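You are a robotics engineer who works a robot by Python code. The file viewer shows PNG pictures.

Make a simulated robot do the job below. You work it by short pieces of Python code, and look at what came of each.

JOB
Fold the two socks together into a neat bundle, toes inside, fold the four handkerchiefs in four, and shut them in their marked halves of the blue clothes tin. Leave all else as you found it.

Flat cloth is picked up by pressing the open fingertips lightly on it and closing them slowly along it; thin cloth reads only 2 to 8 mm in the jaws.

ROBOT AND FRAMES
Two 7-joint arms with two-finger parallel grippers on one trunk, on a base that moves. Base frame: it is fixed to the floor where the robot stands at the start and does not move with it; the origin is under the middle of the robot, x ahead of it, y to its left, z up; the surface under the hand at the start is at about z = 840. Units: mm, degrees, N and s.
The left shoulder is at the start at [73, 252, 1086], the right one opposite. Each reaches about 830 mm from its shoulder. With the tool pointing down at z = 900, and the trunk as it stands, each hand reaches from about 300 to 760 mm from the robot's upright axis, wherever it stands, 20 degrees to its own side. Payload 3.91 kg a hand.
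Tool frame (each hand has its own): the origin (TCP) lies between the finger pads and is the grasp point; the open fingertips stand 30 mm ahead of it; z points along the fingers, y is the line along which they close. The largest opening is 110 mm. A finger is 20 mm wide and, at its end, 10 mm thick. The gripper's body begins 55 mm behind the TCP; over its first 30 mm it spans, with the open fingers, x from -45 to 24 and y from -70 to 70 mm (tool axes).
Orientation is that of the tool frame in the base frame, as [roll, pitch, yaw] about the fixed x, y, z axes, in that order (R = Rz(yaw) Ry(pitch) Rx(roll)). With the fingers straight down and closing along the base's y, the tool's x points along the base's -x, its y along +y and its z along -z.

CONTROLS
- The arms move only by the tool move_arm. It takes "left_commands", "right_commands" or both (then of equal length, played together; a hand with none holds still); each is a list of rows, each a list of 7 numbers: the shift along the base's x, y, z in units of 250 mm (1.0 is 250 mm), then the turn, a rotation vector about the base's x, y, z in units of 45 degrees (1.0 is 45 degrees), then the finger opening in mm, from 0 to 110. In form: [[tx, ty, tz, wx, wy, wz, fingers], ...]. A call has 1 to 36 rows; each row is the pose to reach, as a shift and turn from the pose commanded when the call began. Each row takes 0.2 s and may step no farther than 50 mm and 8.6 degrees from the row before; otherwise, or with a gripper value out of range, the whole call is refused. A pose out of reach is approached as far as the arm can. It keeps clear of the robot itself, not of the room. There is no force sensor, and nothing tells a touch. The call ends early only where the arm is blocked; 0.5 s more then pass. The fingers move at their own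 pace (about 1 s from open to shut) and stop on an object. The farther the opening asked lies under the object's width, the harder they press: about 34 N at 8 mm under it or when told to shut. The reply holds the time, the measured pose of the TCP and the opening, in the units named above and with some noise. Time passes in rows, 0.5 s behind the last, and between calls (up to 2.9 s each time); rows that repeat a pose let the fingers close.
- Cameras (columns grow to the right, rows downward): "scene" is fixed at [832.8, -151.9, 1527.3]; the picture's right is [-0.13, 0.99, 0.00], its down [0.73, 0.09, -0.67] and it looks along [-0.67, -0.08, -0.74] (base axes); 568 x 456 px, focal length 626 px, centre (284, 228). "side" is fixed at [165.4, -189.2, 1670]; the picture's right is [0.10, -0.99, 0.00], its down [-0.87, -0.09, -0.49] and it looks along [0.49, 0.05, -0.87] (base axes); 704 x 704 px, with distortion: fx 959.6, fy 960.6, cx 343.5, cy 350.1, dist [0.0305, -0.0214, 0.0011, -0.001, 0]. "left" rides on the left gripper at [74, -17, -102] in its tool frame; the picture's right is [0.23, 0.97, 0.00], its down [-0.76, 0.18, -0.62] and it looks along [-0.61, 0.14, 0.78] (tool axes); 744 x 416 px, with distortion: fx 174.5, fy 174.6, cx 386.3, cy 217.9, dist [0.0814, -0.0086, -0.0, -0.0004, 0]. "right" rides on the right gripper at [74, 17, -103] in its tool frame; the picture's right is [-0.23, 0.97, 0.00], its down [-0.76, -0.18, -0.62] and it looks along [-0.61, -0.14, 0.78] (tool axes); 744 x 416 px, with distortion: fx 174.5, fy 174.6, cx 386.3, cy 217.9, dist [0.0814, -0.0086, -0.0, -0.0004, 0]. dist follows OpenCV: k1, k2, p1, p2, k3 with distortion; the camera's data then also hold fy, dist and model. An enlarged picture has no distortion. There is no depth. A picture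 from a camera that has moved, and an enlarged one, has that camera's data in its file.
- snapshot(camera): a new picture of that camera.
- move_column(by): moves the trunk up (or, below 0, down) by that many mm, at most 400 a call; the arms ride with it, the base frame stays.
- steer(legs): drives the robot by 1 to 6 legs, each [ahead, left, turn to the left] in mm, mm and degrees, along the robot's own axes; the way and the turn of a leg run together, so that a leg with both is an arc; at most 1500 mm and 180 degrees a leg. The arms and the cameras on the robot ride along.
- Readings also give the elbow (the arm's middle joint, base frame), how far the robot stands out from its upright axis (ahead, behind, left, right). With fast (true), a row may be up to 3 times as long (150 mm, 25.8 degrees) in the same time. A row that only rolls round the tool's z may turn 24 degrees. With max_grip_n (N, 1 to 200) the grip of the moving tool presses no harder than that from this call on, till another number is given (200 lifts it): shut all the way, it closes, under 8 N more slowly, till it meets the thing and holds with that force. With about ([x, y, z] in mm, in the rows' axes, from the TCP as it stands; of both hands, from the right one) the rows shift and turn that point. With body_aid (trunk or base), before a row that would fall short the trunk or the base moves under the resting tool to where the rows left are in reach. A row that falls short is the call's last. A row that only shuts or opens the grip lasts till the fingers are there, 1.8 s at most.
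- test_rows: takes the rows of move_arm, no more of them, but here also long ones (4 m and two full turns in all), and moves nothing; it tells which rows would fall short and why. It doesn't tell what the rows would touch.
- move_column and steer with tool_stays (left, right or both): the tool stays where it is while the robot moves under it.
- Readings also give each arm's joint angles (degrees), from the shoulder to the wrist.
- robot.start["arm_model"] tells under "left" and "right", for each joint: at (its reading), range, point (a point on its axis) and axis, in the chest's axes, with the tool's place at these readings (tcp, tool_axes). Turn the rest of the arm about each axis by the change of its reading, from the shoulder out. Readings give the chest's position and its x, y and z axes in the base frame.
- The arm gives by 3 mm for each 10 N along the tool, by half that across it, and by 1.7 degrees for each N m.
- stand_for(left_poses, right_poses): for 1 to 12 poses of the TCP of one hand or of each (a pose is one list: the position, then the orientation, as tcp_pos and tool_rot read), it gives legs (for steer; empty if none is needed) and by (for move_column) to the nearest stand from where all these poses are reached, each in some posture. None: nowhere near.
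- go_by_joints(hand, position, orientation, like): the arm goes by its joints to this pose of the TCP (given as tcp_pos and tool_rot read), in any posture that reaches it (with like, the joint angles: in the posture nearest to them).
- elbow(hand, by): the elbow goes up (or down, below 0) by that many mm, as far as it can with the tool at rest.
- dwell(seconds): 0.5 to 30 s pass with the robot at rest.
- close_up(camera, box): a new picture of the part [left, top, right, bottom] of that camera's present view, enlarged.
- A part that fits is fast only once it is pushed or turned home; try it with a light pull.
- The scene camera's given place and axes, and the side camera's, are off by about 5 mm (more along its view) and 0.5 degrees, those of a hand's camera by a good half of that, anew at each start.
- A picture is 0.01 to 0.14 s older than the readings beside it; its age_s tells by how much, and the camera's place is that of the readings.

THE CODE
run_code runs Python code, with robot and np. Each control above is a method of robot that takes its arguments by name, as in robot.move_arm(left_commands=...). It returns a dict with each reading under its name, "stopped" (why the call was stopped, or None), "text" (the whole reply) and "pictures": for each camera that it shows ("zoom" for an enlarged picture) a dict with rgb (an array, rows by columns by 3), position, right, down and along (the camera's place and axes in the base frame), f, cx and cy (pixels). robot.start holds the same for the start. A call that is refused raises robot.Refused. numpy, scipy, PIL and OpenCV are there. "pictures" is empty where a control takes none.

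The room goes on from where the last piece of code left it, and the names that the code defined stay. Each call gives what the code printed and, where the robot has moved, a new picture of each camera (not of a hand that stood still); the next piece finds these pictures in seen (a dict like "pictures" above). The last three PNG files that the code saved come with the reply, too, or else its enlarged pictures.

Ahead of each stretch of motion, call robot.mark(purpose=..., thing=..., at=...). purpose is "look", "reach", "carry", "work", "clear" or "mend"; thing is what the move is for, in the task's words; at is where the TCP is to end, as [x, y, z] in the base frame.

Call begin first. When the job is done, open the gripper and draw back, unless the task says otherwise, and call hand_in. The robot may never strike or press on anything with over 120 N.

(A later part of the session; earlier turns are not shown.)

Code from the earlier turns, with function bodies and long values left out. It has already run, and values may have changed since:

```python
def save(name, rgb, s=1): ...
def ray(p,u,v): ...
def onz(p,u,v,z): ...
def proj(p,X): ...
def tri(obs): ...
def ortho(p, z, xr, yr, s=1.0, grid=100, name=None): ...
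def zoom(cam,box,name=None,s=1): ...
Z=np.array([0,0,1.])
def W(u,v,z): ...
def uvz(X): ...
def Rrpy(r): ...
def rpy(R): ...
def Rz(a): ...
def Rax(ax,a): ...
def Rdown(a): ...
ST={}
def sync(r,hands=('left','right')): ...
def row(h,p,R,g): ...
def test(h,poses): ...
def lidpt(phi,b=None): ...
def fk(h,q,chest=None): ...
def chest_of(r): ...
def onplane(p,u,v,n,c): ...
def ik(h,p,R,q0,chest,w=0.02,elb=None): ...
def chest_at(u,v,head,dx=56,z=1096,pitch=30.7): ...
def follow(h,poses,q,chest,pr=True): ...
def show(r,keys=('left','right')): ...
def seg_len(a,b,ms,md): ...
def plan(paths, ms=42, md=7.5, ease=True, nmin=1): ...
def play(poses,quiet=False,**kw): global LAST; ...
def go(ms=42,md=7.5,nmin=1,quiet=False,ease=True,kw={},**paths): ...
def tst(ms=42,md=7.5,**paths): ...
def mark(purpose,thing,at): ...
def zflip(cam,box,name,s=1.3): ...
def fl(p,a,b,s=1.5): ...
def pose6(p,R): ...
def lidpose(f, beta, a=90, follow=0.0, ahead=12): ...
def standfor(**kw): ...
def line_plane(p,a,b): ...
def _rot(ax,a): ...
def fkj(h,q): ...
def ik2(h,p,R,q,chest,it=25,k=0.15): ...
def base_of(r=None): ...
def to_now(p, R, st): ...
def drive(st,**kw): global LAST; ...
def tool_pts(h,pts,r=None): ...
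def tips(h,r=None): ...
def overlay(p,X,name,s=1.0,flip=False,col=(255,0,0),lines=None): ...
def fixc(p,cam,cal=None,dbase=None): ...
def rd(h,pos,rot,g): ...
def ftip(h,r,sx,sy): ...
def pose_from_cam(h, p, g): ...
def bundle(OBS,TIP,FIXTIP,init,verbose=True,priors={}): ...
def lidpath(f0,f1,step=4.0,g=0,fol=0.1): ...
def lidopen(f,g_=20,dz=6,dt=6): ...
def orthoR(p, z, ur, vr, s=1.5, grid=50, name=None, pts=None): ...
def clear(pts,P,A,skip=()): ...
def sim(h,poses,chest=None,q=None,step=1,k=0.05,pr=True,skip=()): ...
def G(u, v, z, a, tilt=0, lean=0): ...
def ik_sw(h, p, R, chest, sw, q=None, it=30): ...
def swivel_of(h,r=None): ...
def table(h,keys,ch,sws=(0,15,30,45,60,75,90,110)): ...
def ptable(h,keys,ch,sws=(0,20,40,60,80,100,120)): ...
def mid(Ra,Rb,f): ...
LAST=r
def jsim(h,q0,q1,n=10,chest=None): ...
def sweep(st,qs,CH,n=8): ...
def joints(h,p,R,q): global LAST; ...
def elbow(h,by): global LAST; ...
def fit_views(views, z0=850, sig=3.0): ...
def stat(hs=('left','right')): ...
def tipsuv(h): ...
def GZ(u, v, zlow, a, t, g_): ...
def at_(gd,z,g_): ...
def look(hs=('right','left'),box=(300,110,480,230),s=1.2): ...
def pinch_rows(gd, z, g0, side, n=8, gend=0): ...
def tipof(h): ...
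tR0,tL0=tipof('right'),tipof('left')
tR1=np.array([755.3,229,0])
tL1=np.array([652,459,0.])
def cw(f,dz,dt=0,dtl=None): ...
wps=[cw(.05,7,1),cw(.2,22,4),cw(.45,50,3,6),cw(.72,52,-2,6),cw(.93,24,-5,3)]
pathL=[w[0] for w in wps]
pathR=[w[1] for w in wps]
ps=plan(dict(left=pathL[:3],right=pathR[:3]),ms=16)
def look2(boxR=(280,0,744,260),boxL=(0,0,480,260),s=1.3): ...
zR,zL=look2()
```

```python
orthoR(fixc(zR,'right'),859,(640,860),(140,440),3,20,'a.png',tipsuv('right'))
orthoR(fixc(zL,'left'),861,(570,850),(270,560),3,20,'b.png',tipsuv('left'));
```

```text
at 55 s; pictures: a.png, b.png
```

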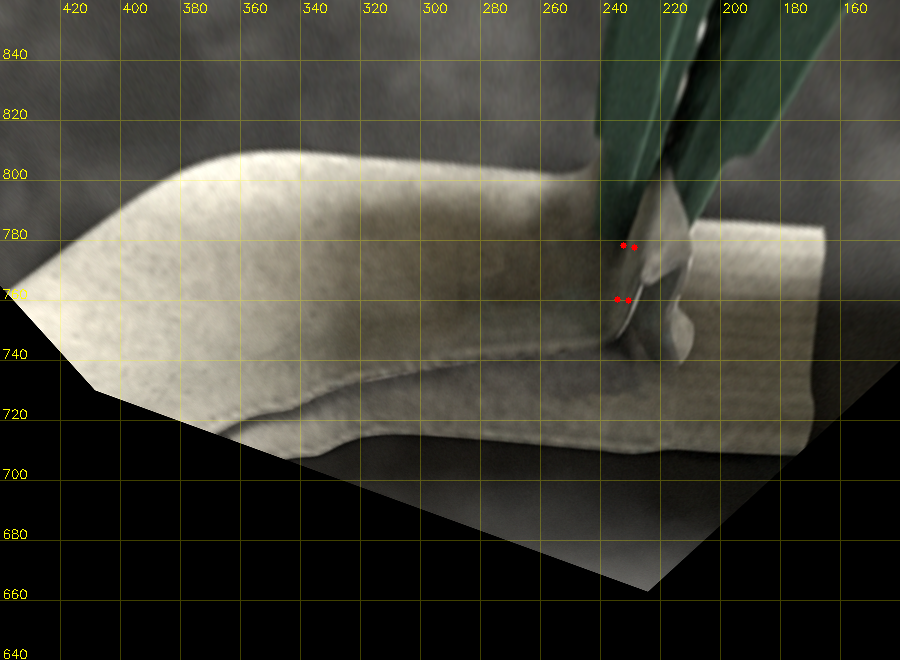

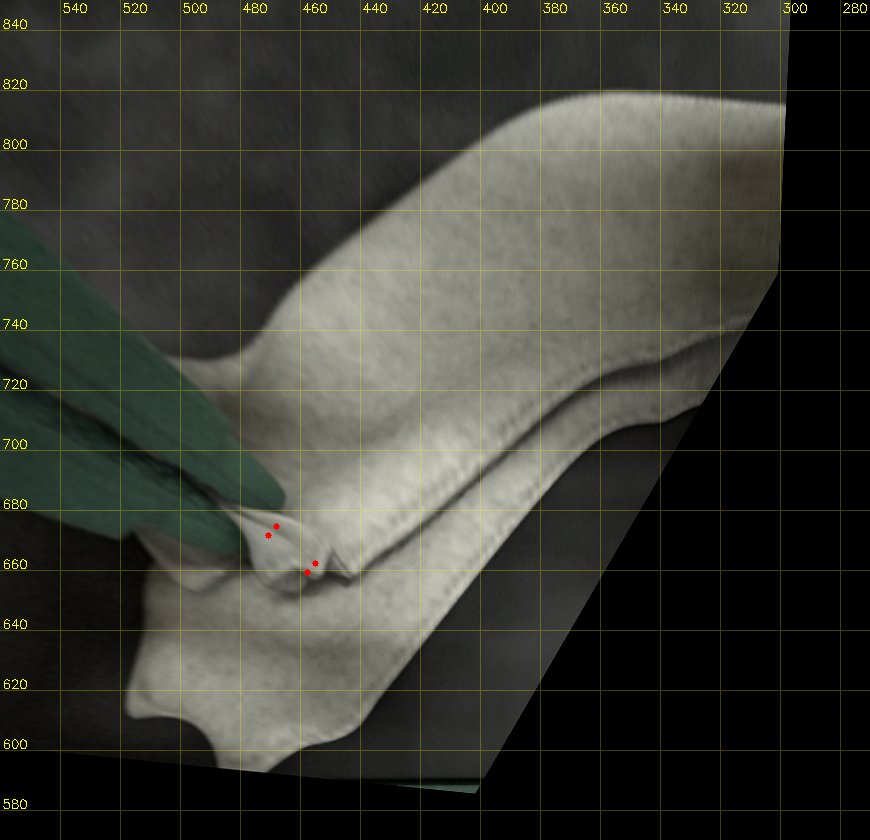

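```python
eR=dict(u=753.5,v=230,a=-6.5,t=26); eL=dict(u=649,v=456,a=47,t=23)
ps=plan(dict(left=[at_(dict(eL,u=654,v=457.5),867,0),at_(eL,859,0)],right=[at_(dict(eR,u=758),864,0),at_(eR,855.5,0)]),ms=7)
def open_rows(gd,z,g1,side,n=7,g0=4,rise=0):
    out=[]
    for i,g_ in enumerate(np.linspace(g0,g1,n+1)[1:]):
        p,R,_=at_(gd,z+rise*(i+1)/n,g_); out.append((p-R.as_matrix()[:,1]*side*(g_-g0)/2,R,float(g_)))
    return out
ps['left']+=open_rows(eL,859,58,-1); ps['right']+=open_rows(eR,855.5,58,1)
for h in ps:
    p,R,g_=ps[h][-1]; ps[h]+=[(p+Z*dz,R,g_) for dz in (6,18,30)]
r=play(ps); stat()
zR,zL=look2()
```

```text
t 58.5 stopped None base [310.5, 125.3, -3.4] chest [296.7, 124.5, 1261.6] travel [-513.0, 2.0] out [490.0, 280.0, 320.0, 450.0]
left uvz [620.9 466.3 918.6] cmd [621.3 465.8 920.5] rot [179.7, 22.6, -150.9] g 58.0 elb [310. 481. 945.] q [  23.    1.  -26.  111.  -13. -112.   52.]
right uvz [737.5 204.8 915. ] cmd [737.4 204.7 916.8] rot [179.9, 25.8, 155.2] g 57.8 elb [ 619.  -91. 1110.] q [ 68.  29. -83. 104.  37. -90.  95.]
left tip [628.6 474.8 890.9] tip-cmd [-0.6  0.4 -2. ] (110, 'rack', 'ua') sw 8 g 58.0
right tip [750.5 203.4 888. ] tip-cmd [ 0.1  0.2 -1.9] (42, 'lid3', 'fa') sw 75 g 57.8
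at 58 s; pictures: scene, right, left, side, a.png, b.png
```

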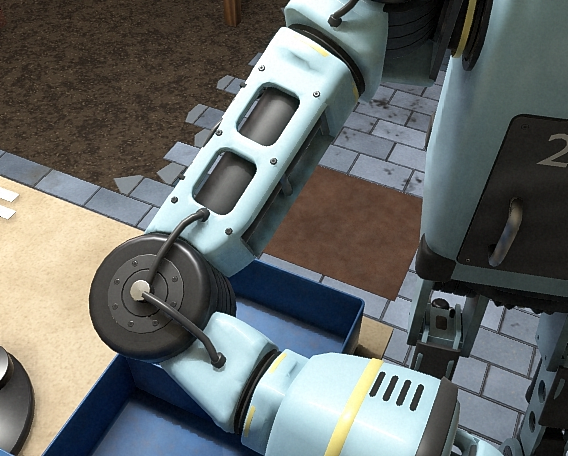

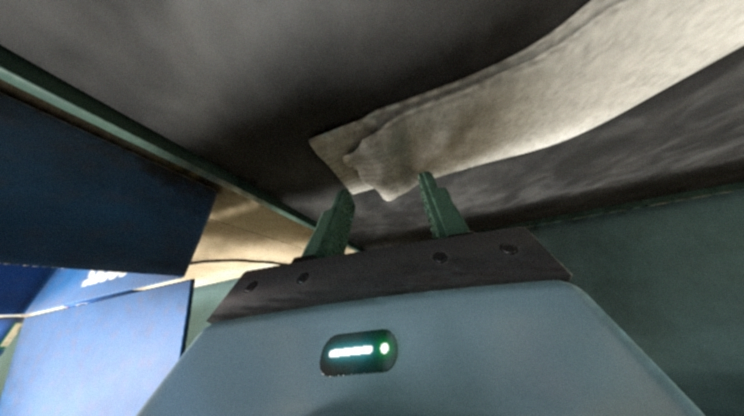

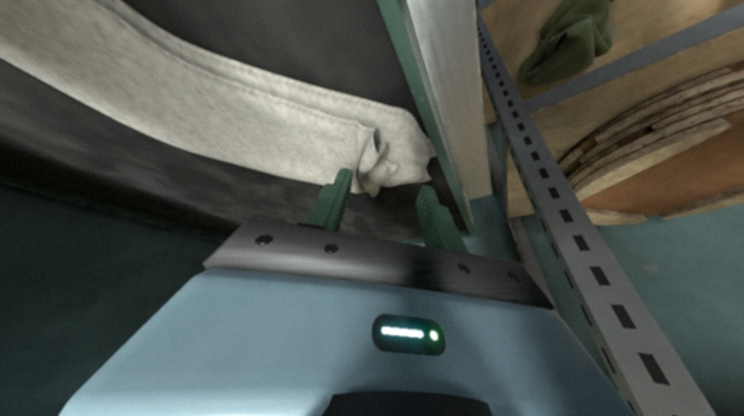

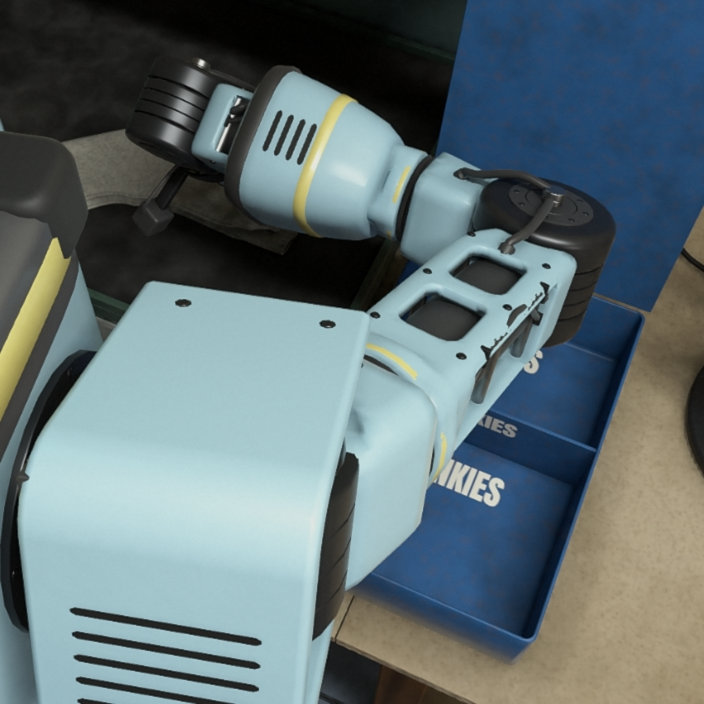

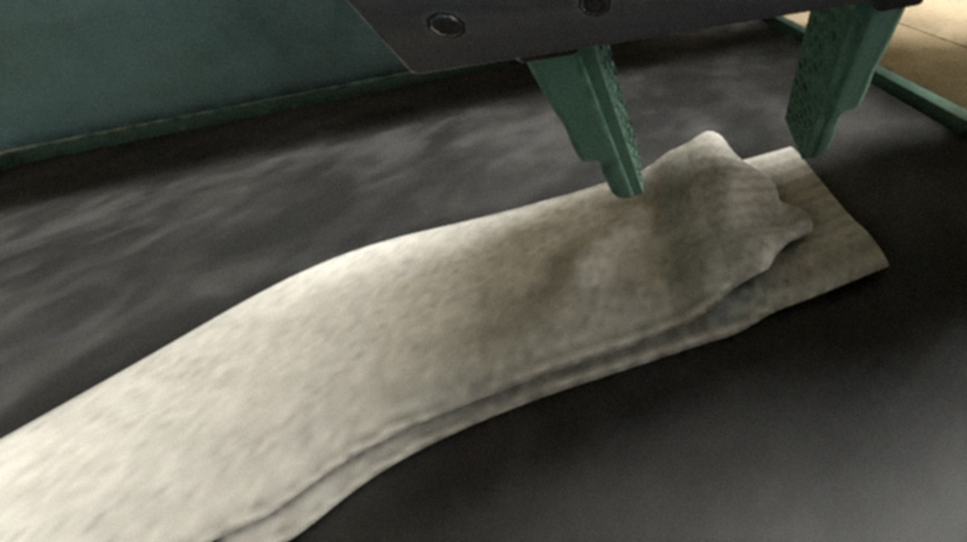

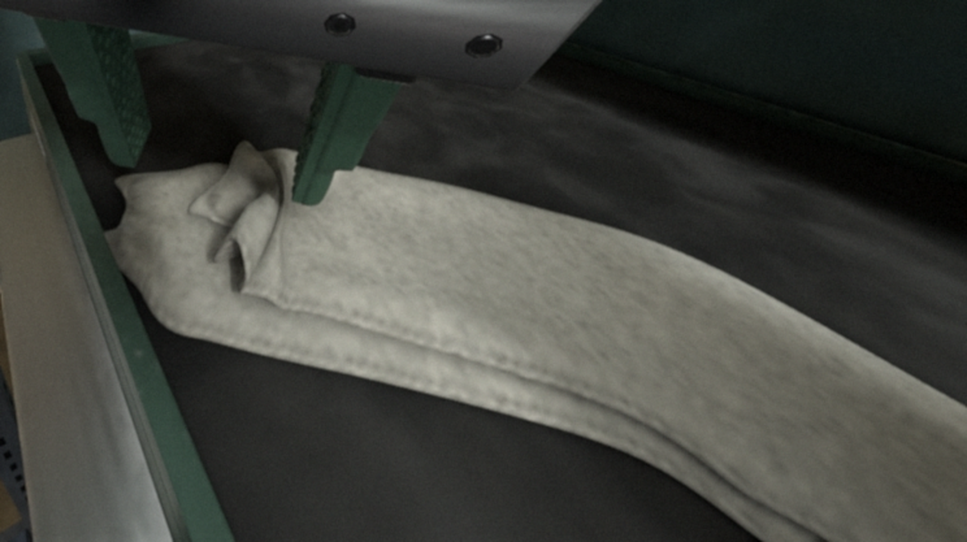

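```python
orthoR(fixc(zR,'right'),860,(640,860),(140,440),3,20,'a.png',tipsuv('right'))
orthoR(fixc(zL,'left'),862,(570,850),(270,560),3,20,'b.png',tipsuv('left'))
zflip('left',[330,95,460,215],'c.png',1.4);
```

```text
at 58 s; pictures: a.png, b.png, c.png
```

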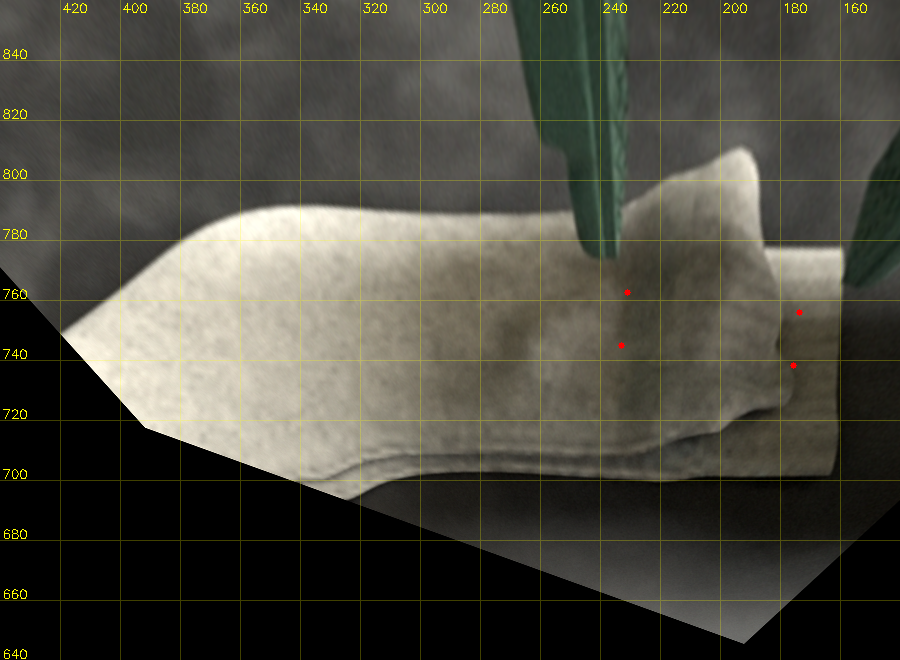

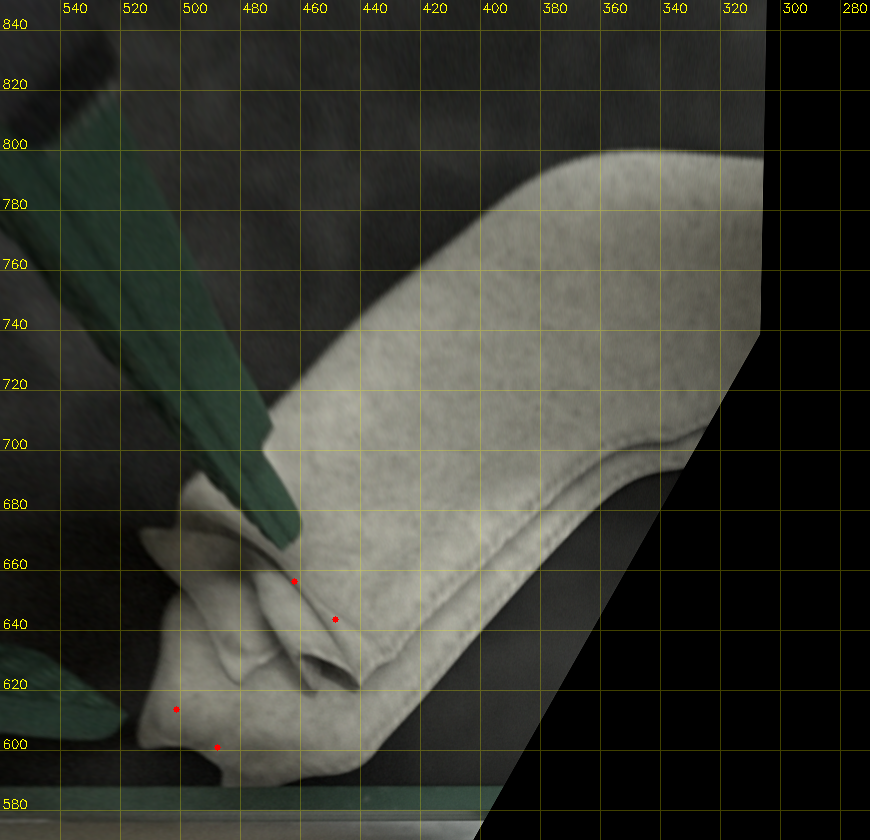

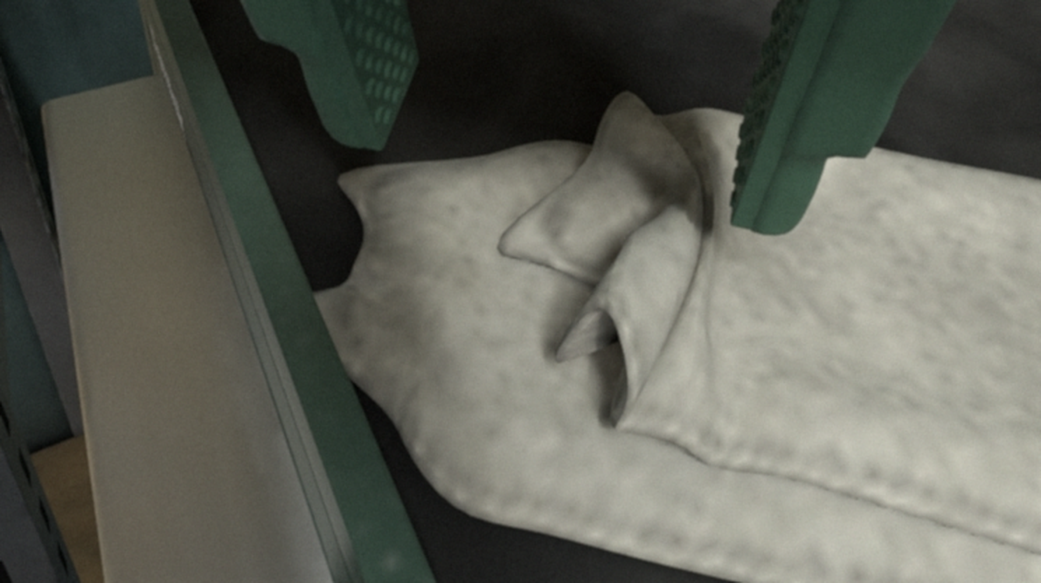

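```python
def at_(gd,z,g_):
    t=gd['t']; return G(gd['u'],gd['v'],z+10*abs(np.sin(np.radians(t))),gd['a'],t,gd.get('l',0))+(g_,)
print(uvz(G(0,0,0,0,0,5)[1].as_matrix()[:,1]))   # which finger goes down with lean>0
gL=dict(u=634,v=473,a=46,t=22,l=0); gR=dict(u=750,v=191,a=-1,t=18,l=0)
pl=[at_(gL,857,54)]; pr_=[at_(gR,853,46)]
ps=plan(dict(left=pl,right=pr_),ms=15); ql=sim('left',ps['left'],step=5); qr=sim('right',ps['right'],step=5)
f1=[at_(dict(u=u,v=v,a=a,t=t),z,0) for u,v,z,a,t in [(652,456,857,46,22),(662,445,890,44,24),(685,418,920,40,26),(712,385,915,33,22),(728,352,872,26,15)]]
sim('left',f1,q=ql)
f2=[at_(dict(u=u,v=v,a=a,t=t),z,0) for u,v,z,a,t in [(750,211,853,-1,18),(752,225,895,0,18),(750,275,935,6,18),(740,320,930,14,18),(728,352,885,22,15)]]
sim('right',f2,q=qr);
```

```text
[ 0.   1.  -0.1]
[622. 466. 915.] e 0.0 mg 4 body 85 (114, 'rack', 'ua') q [  22.    0.  -26.  111.  -14. -111.   51.] elb [307. 476. 944.]
[626. 465. 889.] e 0.0 mg 9 body 78 (101, 'cab', 'hand') q [  20.   -0.  -25.  107.  -14. -106.   51.] elb [300. 471. 941.]
left worst (101, 'cab', 'hand', 3) margin 4 err 0.0 body 78
[738. 202. 911.] e 0.0 mg 26 body 247 (40, 'lid3', 'fa') q [ 67.  30. -83. 103.  38. -89.  93.] elb [ 618.  -95. 1111.]
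[741. 191. 885.] e 0.0 mg 32 body 258 (29, 'lid2', 'fa') q [ 66.  32. -83.  99.  44. -83.  85.] elb [ 614. -106. 1107.]
right worst (29, 'lid2', 'fa', 3) margin 26 err 0.0 body 247
[644. 448. 889.] e 0.0 mg 10 body 70 (101, 'cab', 'hand') q [  23.   -3.  -26.  103.  -15. -105.   52.] elb [316. 459. 947.]
[653. 437. 921.] e 0.0 mg 6 body 72 (120, 'cab', 'fa') q [  25.   -5.  -27.  105.  -17. -109.   49.] elb [332. 452. 953.]
[675. 410. 951.] e 0.0 mg 5 body 78 (127, 'cab', 'fa') q [  30.   -8.  -29.  103.  -19. -110.   47.] elb [357. 436. 966.]
[703. 379. 947.] e 0.0 mg 7 body 93 (111, 'wshelf', 'fa') q [  34.  -11.  -29.   94.  -14. -108.   44.] elb [381. 425. 982.]
[721. 349. 904.] e 0.0 mg 10 body 104 (92, 'wshelf', 'fa') q [  37.  -13.  -29.   81.   -6. -102.   41.] elb [397. 418. 994.]
left worst (92, 'wshelf', 'fa', 4) margin 5 err 0.0 body 70
[741. 211. 885.] e 0.0 mg 32 body 258 (29, 'lid2', 'fa') q [ 66.  28. -83.  97.  44. -83.  85.] elb [ 617.  -87. 1105.]
[743. 225. 927.] e 0.0 mg 27 body 260 (31, 'lid3', 'fa') q [ 70.  27. -81.  99.  48. -88.  85.] elb [ 627.  -78. 1122.]
[741. 274. 967.] e 0.0 mg 25 body 263 (51, 'lid4', 'ua') q [ 75.  21. -80.  95.  51. -90.  80.] elb [ 638.  -37. 1140.]
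[731. 318. 962.] e 0.0 mg 27 body 253 (52, 'lid4', 'ua') q [ 75.  15. -81.  90.  51. -88.  74.] elb [ 637.   -3. 1139.]
[721. 349. 917.] e 0.0 mg 32 body 237 (57, 'lid3', 'ua') q [ 73.   9. -84.  81.  52. -82.  65.] elb [ 627.   27. 1123.]
right worst (29, 'lid2', 'fa', 0) margin 25 err 0.0 body 237
at 58 s; pictures: none, as the robot has not moved
```

```python
gL=dict(u=634,v=473,a=46,t=22,l=2)
wR=G(668,178,915,8,15)+(46,)
pl=[at_(gL,872,54),at_(gL,861,54),at_(gL,856.5,54)]
pr0=ST['right']; pr_=[(pr0[0]+(wR[0]-pr0[0])*f,mid(pr0[1],wR[1],f),58-12*f) for f in (.45,.85,1)]
ps=plan(dict(left=pl,right=pr_),ms=18,nmin=6); sim('right',ps['right'],step=3)
mark('reach','toes of both socks',pl[-1][0])
r=play(ps); stat(); zflip('left',[330,95,460,215],'c.png',1.4);
```

```text
[729. 202. 920.] e 0.0 mg 24 body 241 (44, 'lid3', 'fa') q [ 68.  30. -83. 106.  39. -91.  94.] elb [ 619.  -98. 1113.]
[683. 185. 936.] e 0.0 mg 23 body 218 (49, 'fan', 'ua') q [ 68.  36. -82. 116.  46. -92.  89.] elb [ 614. -127. 1121.]
[660. 177. 944.] e 0.0 mg 23 body 195 (37, 'fan', 'ua') q [ 68.  38. -82. 120.  50. -92.  87.] elb [ 612. -139. 1125.]
right worst (37, 'fan', 'ua', 5) margin 23 err 0.0 body 195
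t 60.3 stopped None base [310.5, 125.3, -3.4] chest [296.2, 124.5, 1261.7] travel [-513.0, 2.0] out [450.0, 280.0, 320.0, 500.0]
left uvz [625.8 466.1 888.8] cmd [625.4 465.6 888. ] rot [-178.2, 21.8, -151.8] g 53.6 elb [298. 481. 941.] q [  20.    1.  -25.  108.  -11. -106.   52.]
right uvz [660.8 176.8 941.9] cmd [660.3 176.9 944. ] rot [179.7, 14.9, 169.7] g 46.4 elb [ 611. -139. 1124.] q [ 68.  38. -82. 120.  50. -91.  86.]
left tip [634.2 473.5 861. ] tip-cmd [0.2 0.5 0.7] (102, 'cab', 'hand') sw 8 g 53.6
right tip [668.4 178.1 912.9] tip-cmd [ 0.4  0.1 -2.1] (36, 'fan', 'ua') sw 76 g 46.4
at 60 s; pictures: scene, right, left, side, c.png
```

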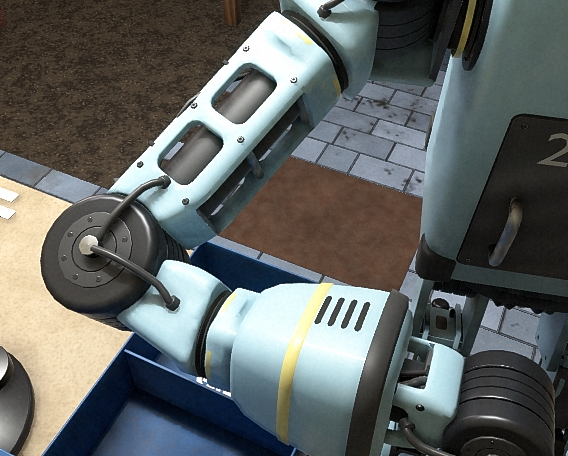

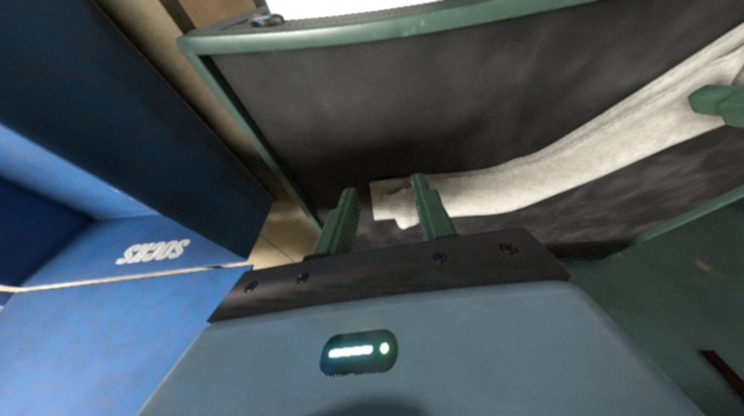

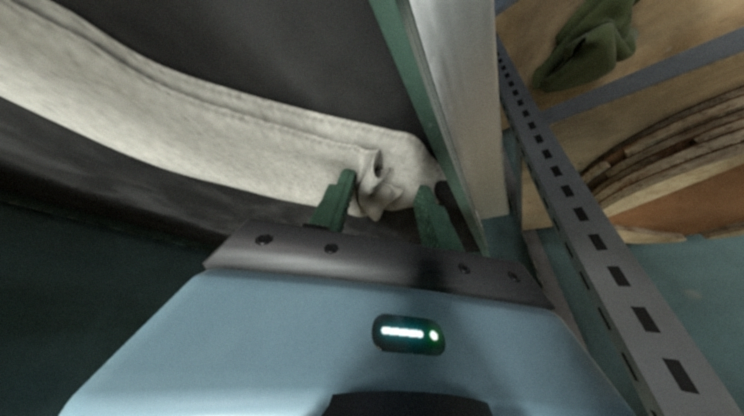

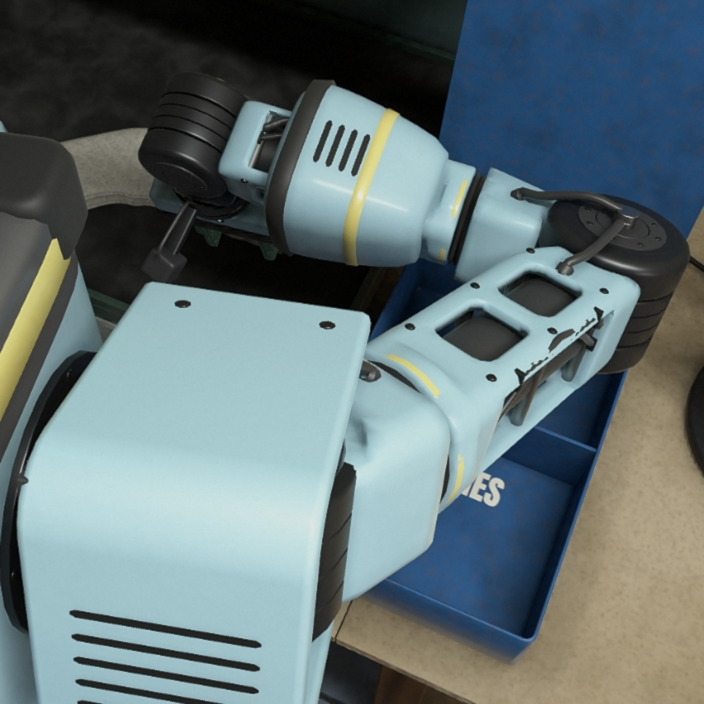

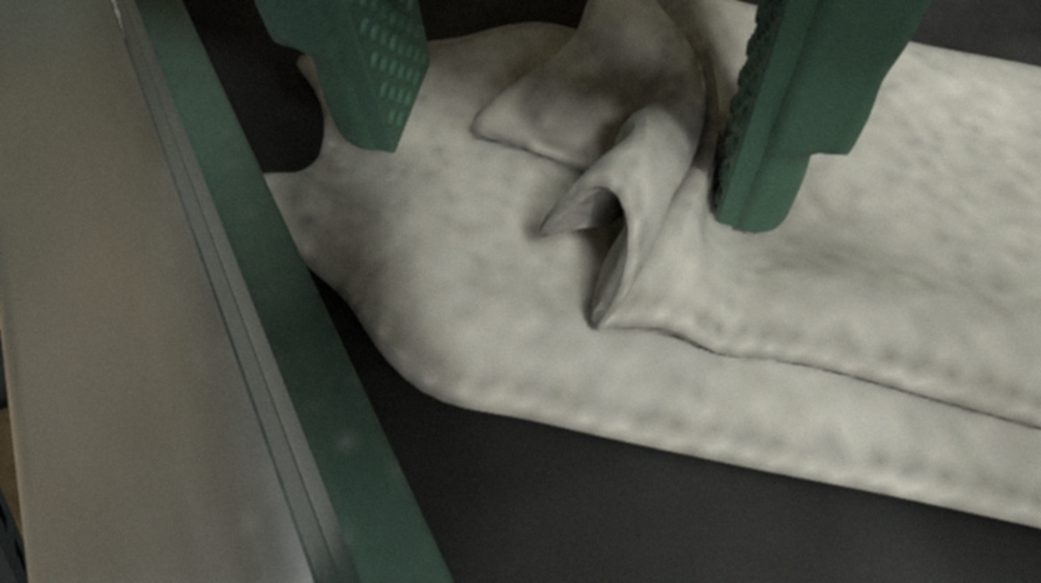

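```python
print(LAST['time_s'],tipof('left'))
mark('work','fold the socks, toes in',at_(dict(u=724,v=345,a=26,t=16),870,0)[0])
ps=dict(left=[at_(gL,855,54)]+pinch_rows(gL,855,54,-1)[:-1])
r=play(ps); stat(['left']); zflip('left',[330,95,460,215],'a.png',1.4); zflip('right',[600,20,744,200],'b.png',1.4);
```

```text
60.3 [634.  473.  860.2]
t 67.3 stopped None base [310.4, 125.3, -3.4] chest [295.6, 124.7, 1261.4] travel [-513.0, 2.0] out [460.0, 280.0, 310.0, 500.0]
left uvz [639.9 450.6 889.2] cmd [642.5 448.8 887.3] rot [-178.7, 21.6, -152.0] g 8.8 elb [313. 470. 945.] q [  23.   -1.  -26.  104.  -12. -105.   53.]
left tip [648.  458.1 861.3] tip-cmd [-3.   2.   1.8] (102, 'cab', 'hand') sw 7 g 8.8
at 67 s; pictures: scene, left, side, a.png, b.png
```

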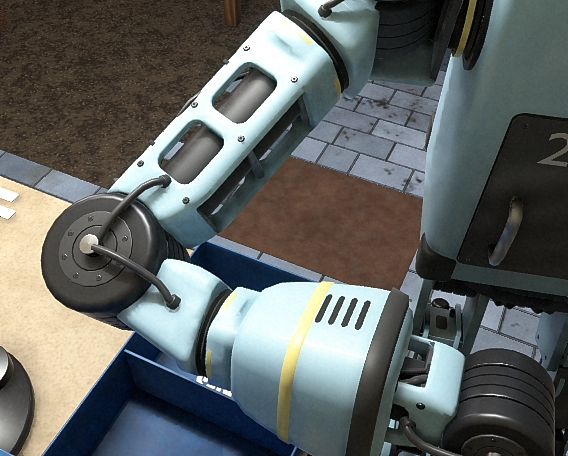

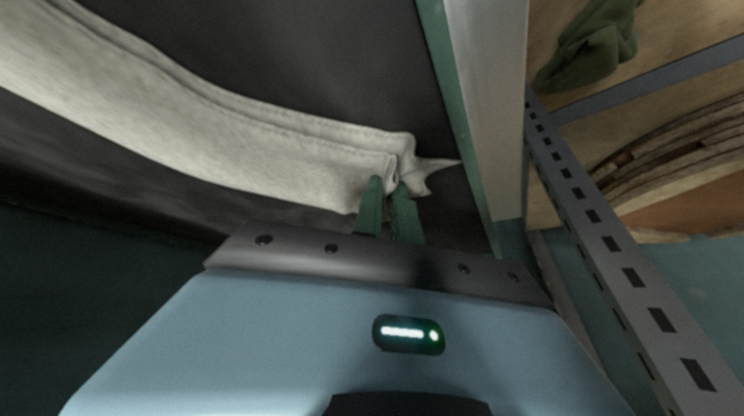

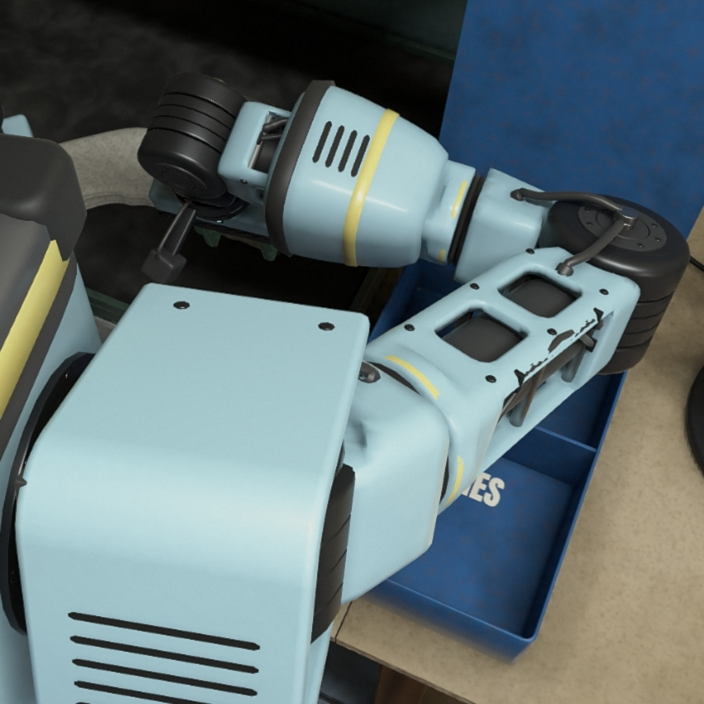

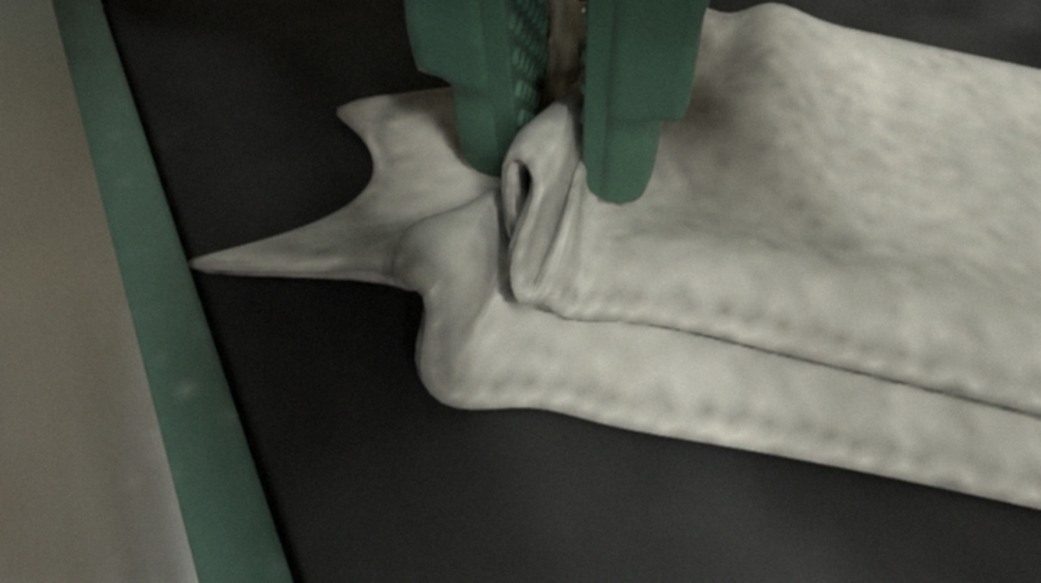

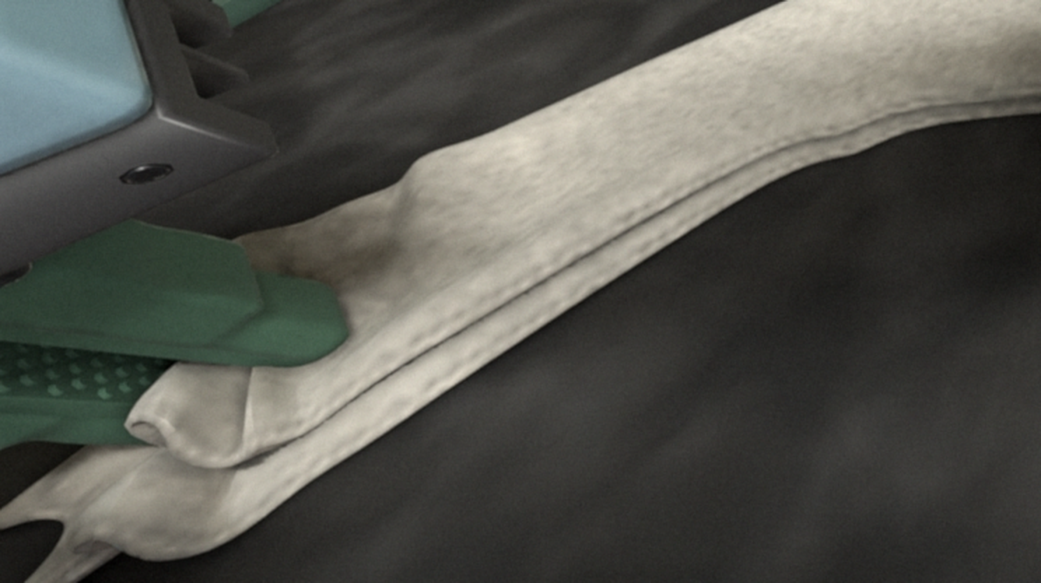

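```python
zc=zflip('left',[400,135,490,200],'a.png',1.4)
zL=zoom('left',[200,40,520,240])
orthoR(fixc(zL,'left'),857,(570,740),(380,540),5,10,'b.png',tipsuv('left'));
```

```text
at 67 s; pictures: a.png, b.png
```

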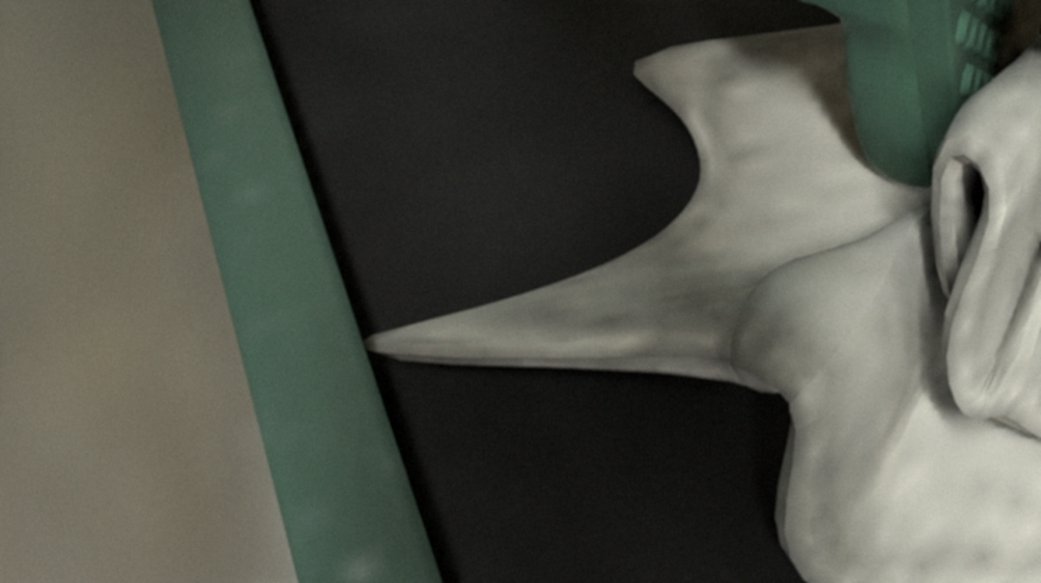

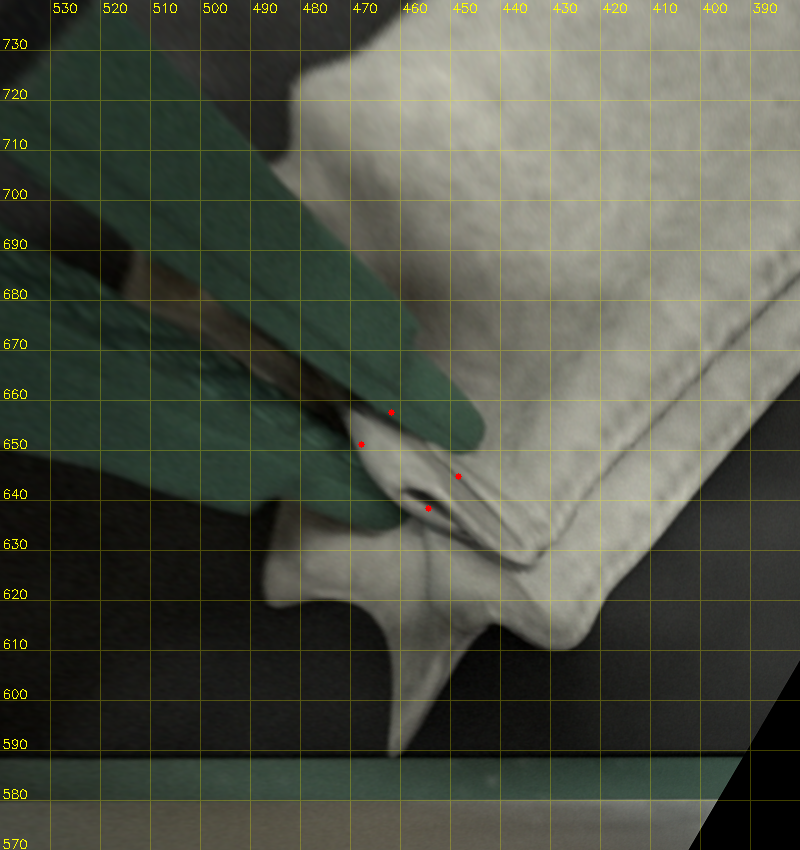

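```python
def A_(u,v,z,a,t,g_=0,l=0): return at_(dict(u=u,v=v,a=a,t=t,l=l),z,g_)
r=go(left=[A_(647,458,866,46,22,l=2),A_(648,455,892,45,25,l=1)],ms=11); stat(['left'])
zflip('left',[330,95,500,225],'a.png',1.4); zflip('right',[560,0,744,220],'b.png',1.4);
```

```text
t 68.8 stopped None base [310.5, 125.2, -3.4] chest [296.8, 124.3, 1261.5] travel [-513.0, 2.0] out [450.0, 280.0, 310.0, 500.0]
left uvz [638.6 446.9 921.9] cmd [638.7 446.4 923.4] rot [-179.4, 24.5, -153.0] g 8.2 elb [321. 470. 948.] q [  24.   -1.  -28.  109.  -14. -110.   52.]
left tip [647.6 455.5 894.6] tip-cmd [-0.4  0.5 -1.6] (120, 'rack', 'ua') sw 8 g 8.2
at 69 s; pictures: scene, left, side, a.png, b.png
```

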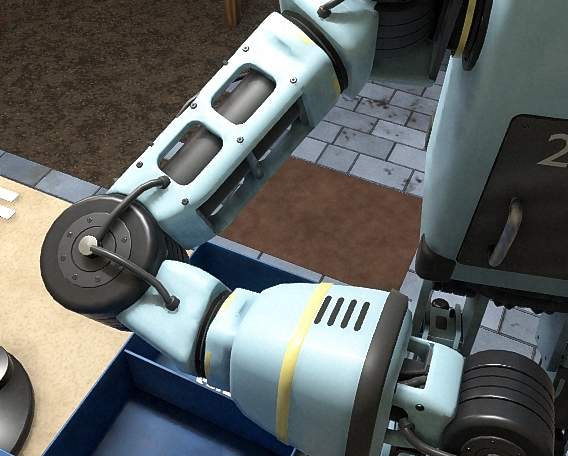

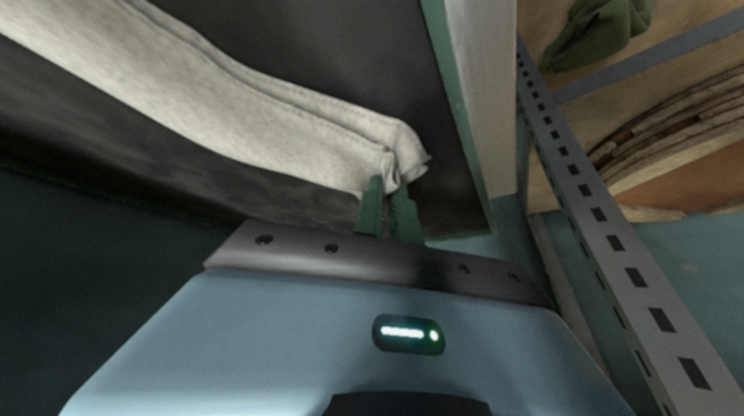

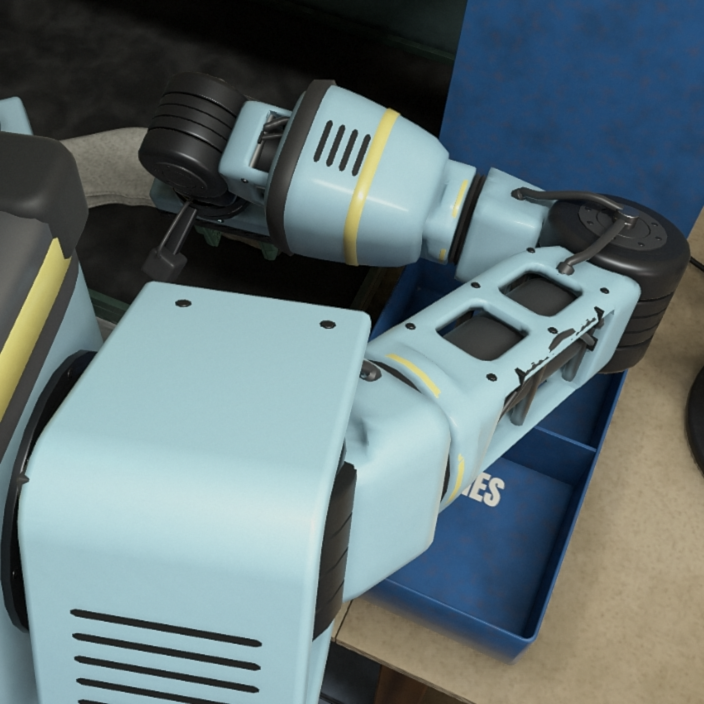

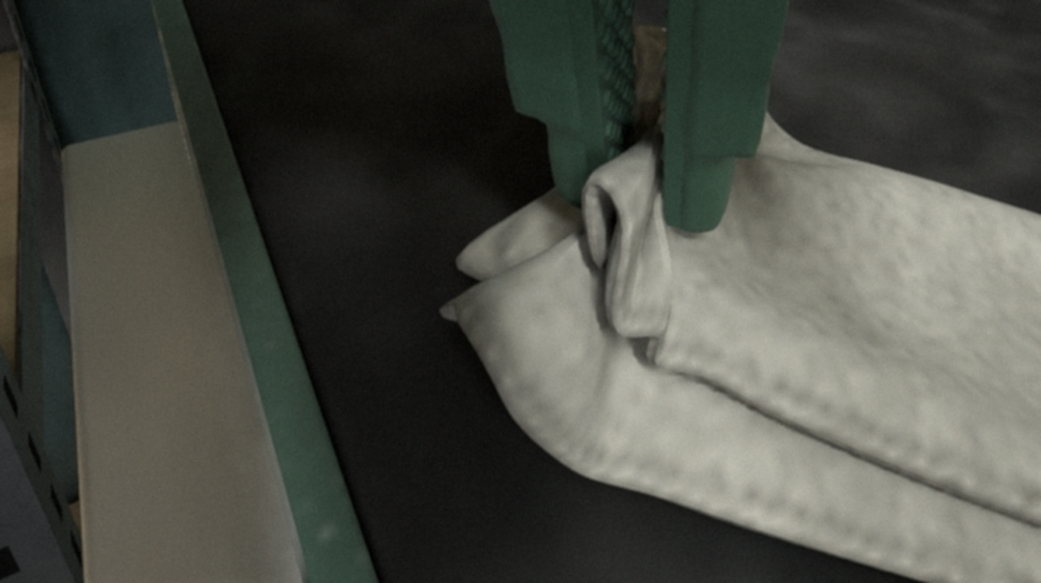

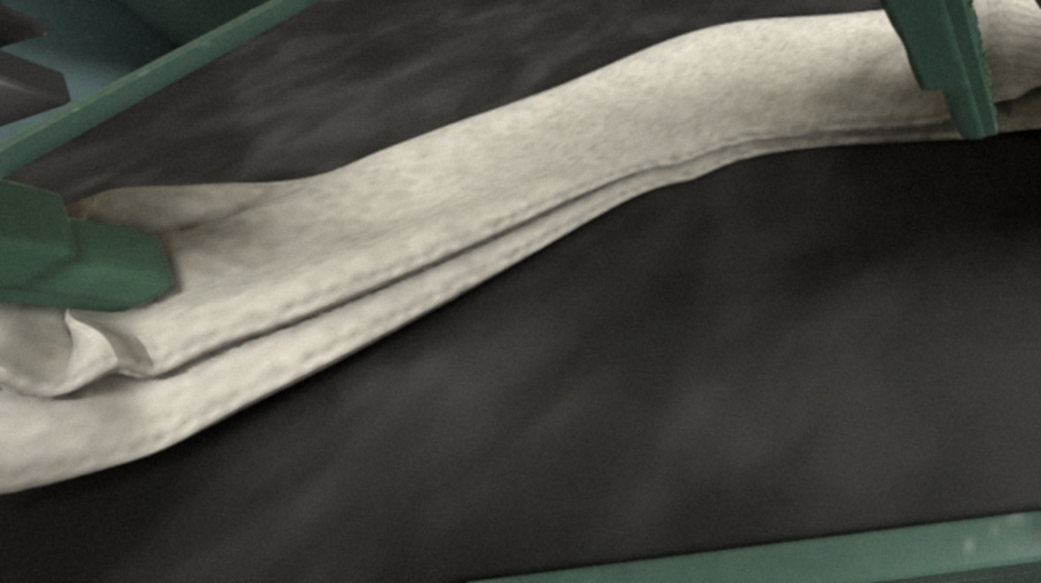

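```python
f1=[A_(668,432,915,42,27),A_(698,396,926,35,26),A_(720,362,916,27,22),A_(731,339,894,22,17),A_(734,330,874,21,14)]
tst(left=f1); ps=plan(dict(left=f1),ms=15); sim('left',ps['left'],step=3)
r=play(ps); stat(['left'])
zflip('left',[250,60,560,240],'a.png',1.4); zflip('right',[400,60,700,240],'b.png',1.4);
```

```text
6 rows; every row is in reach
[643. 441. 928.] e 0.0 mg 5 body 78 (126, 'rack', 'ua') q [  25.   -2.  -29.  109.  -16. -110.   51.] elb [324. 464. 950.]
[667. 412. 950.] e 0.0 mg 5 body 70 (128, 'cab', 'fa') q [  28.   -8.  -29.  105.  -20. -110.   46.] elb [348. 435. 962.]
[695. 378. 954.] e 0.0 mg 7 body 83 (125, 'wshelf', 'fa') q [  32.  -12.  -30.   98.  -17. -108.   42.] elb [372. 420. 977.]
[717. 345. 935.] e 0.0 mg 10 body 101 (97, 'wshelf', 'fa') q [  36.  -13.  -31.   87.   -9. -105.   39.] elb [394. 416. 992.]
[727. 327. 906.] e 0.0 mg 9 body 114 (84, 'wshelf', 'fa') q [  40.  -14.  -32.   78.   -2. -101.   40.] elb [ 408.  418. 1003.]
left worst (84, 'wshelf', 'fa', 12) margin 5 err 0.0 body 70
t 71.8 stopped None base [310.4, 125.3, -3.4] chest [296.8, 124.4, 1261.4] travel [-513.0, 2.0] out [510.0, 280.0, 320.0, 500.0]
left uvz [727.5 327.9 904.6] cmd [727.2 327.4 905.5] rot [179.5, 13.8, -177.1] g 8.2 elb [ 413.  430. 1005.] q [  41.  -12.  -35.   77.    1. -102.   43.]
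left tip [734.1 330.7 875.5] tip-cmd [ 0.1  0.7 -1. ] (84, 'wshelf', 'fa') sw 11 g 8.2
at 72 s; pictures: scene, left, side, a.png, b.png
```

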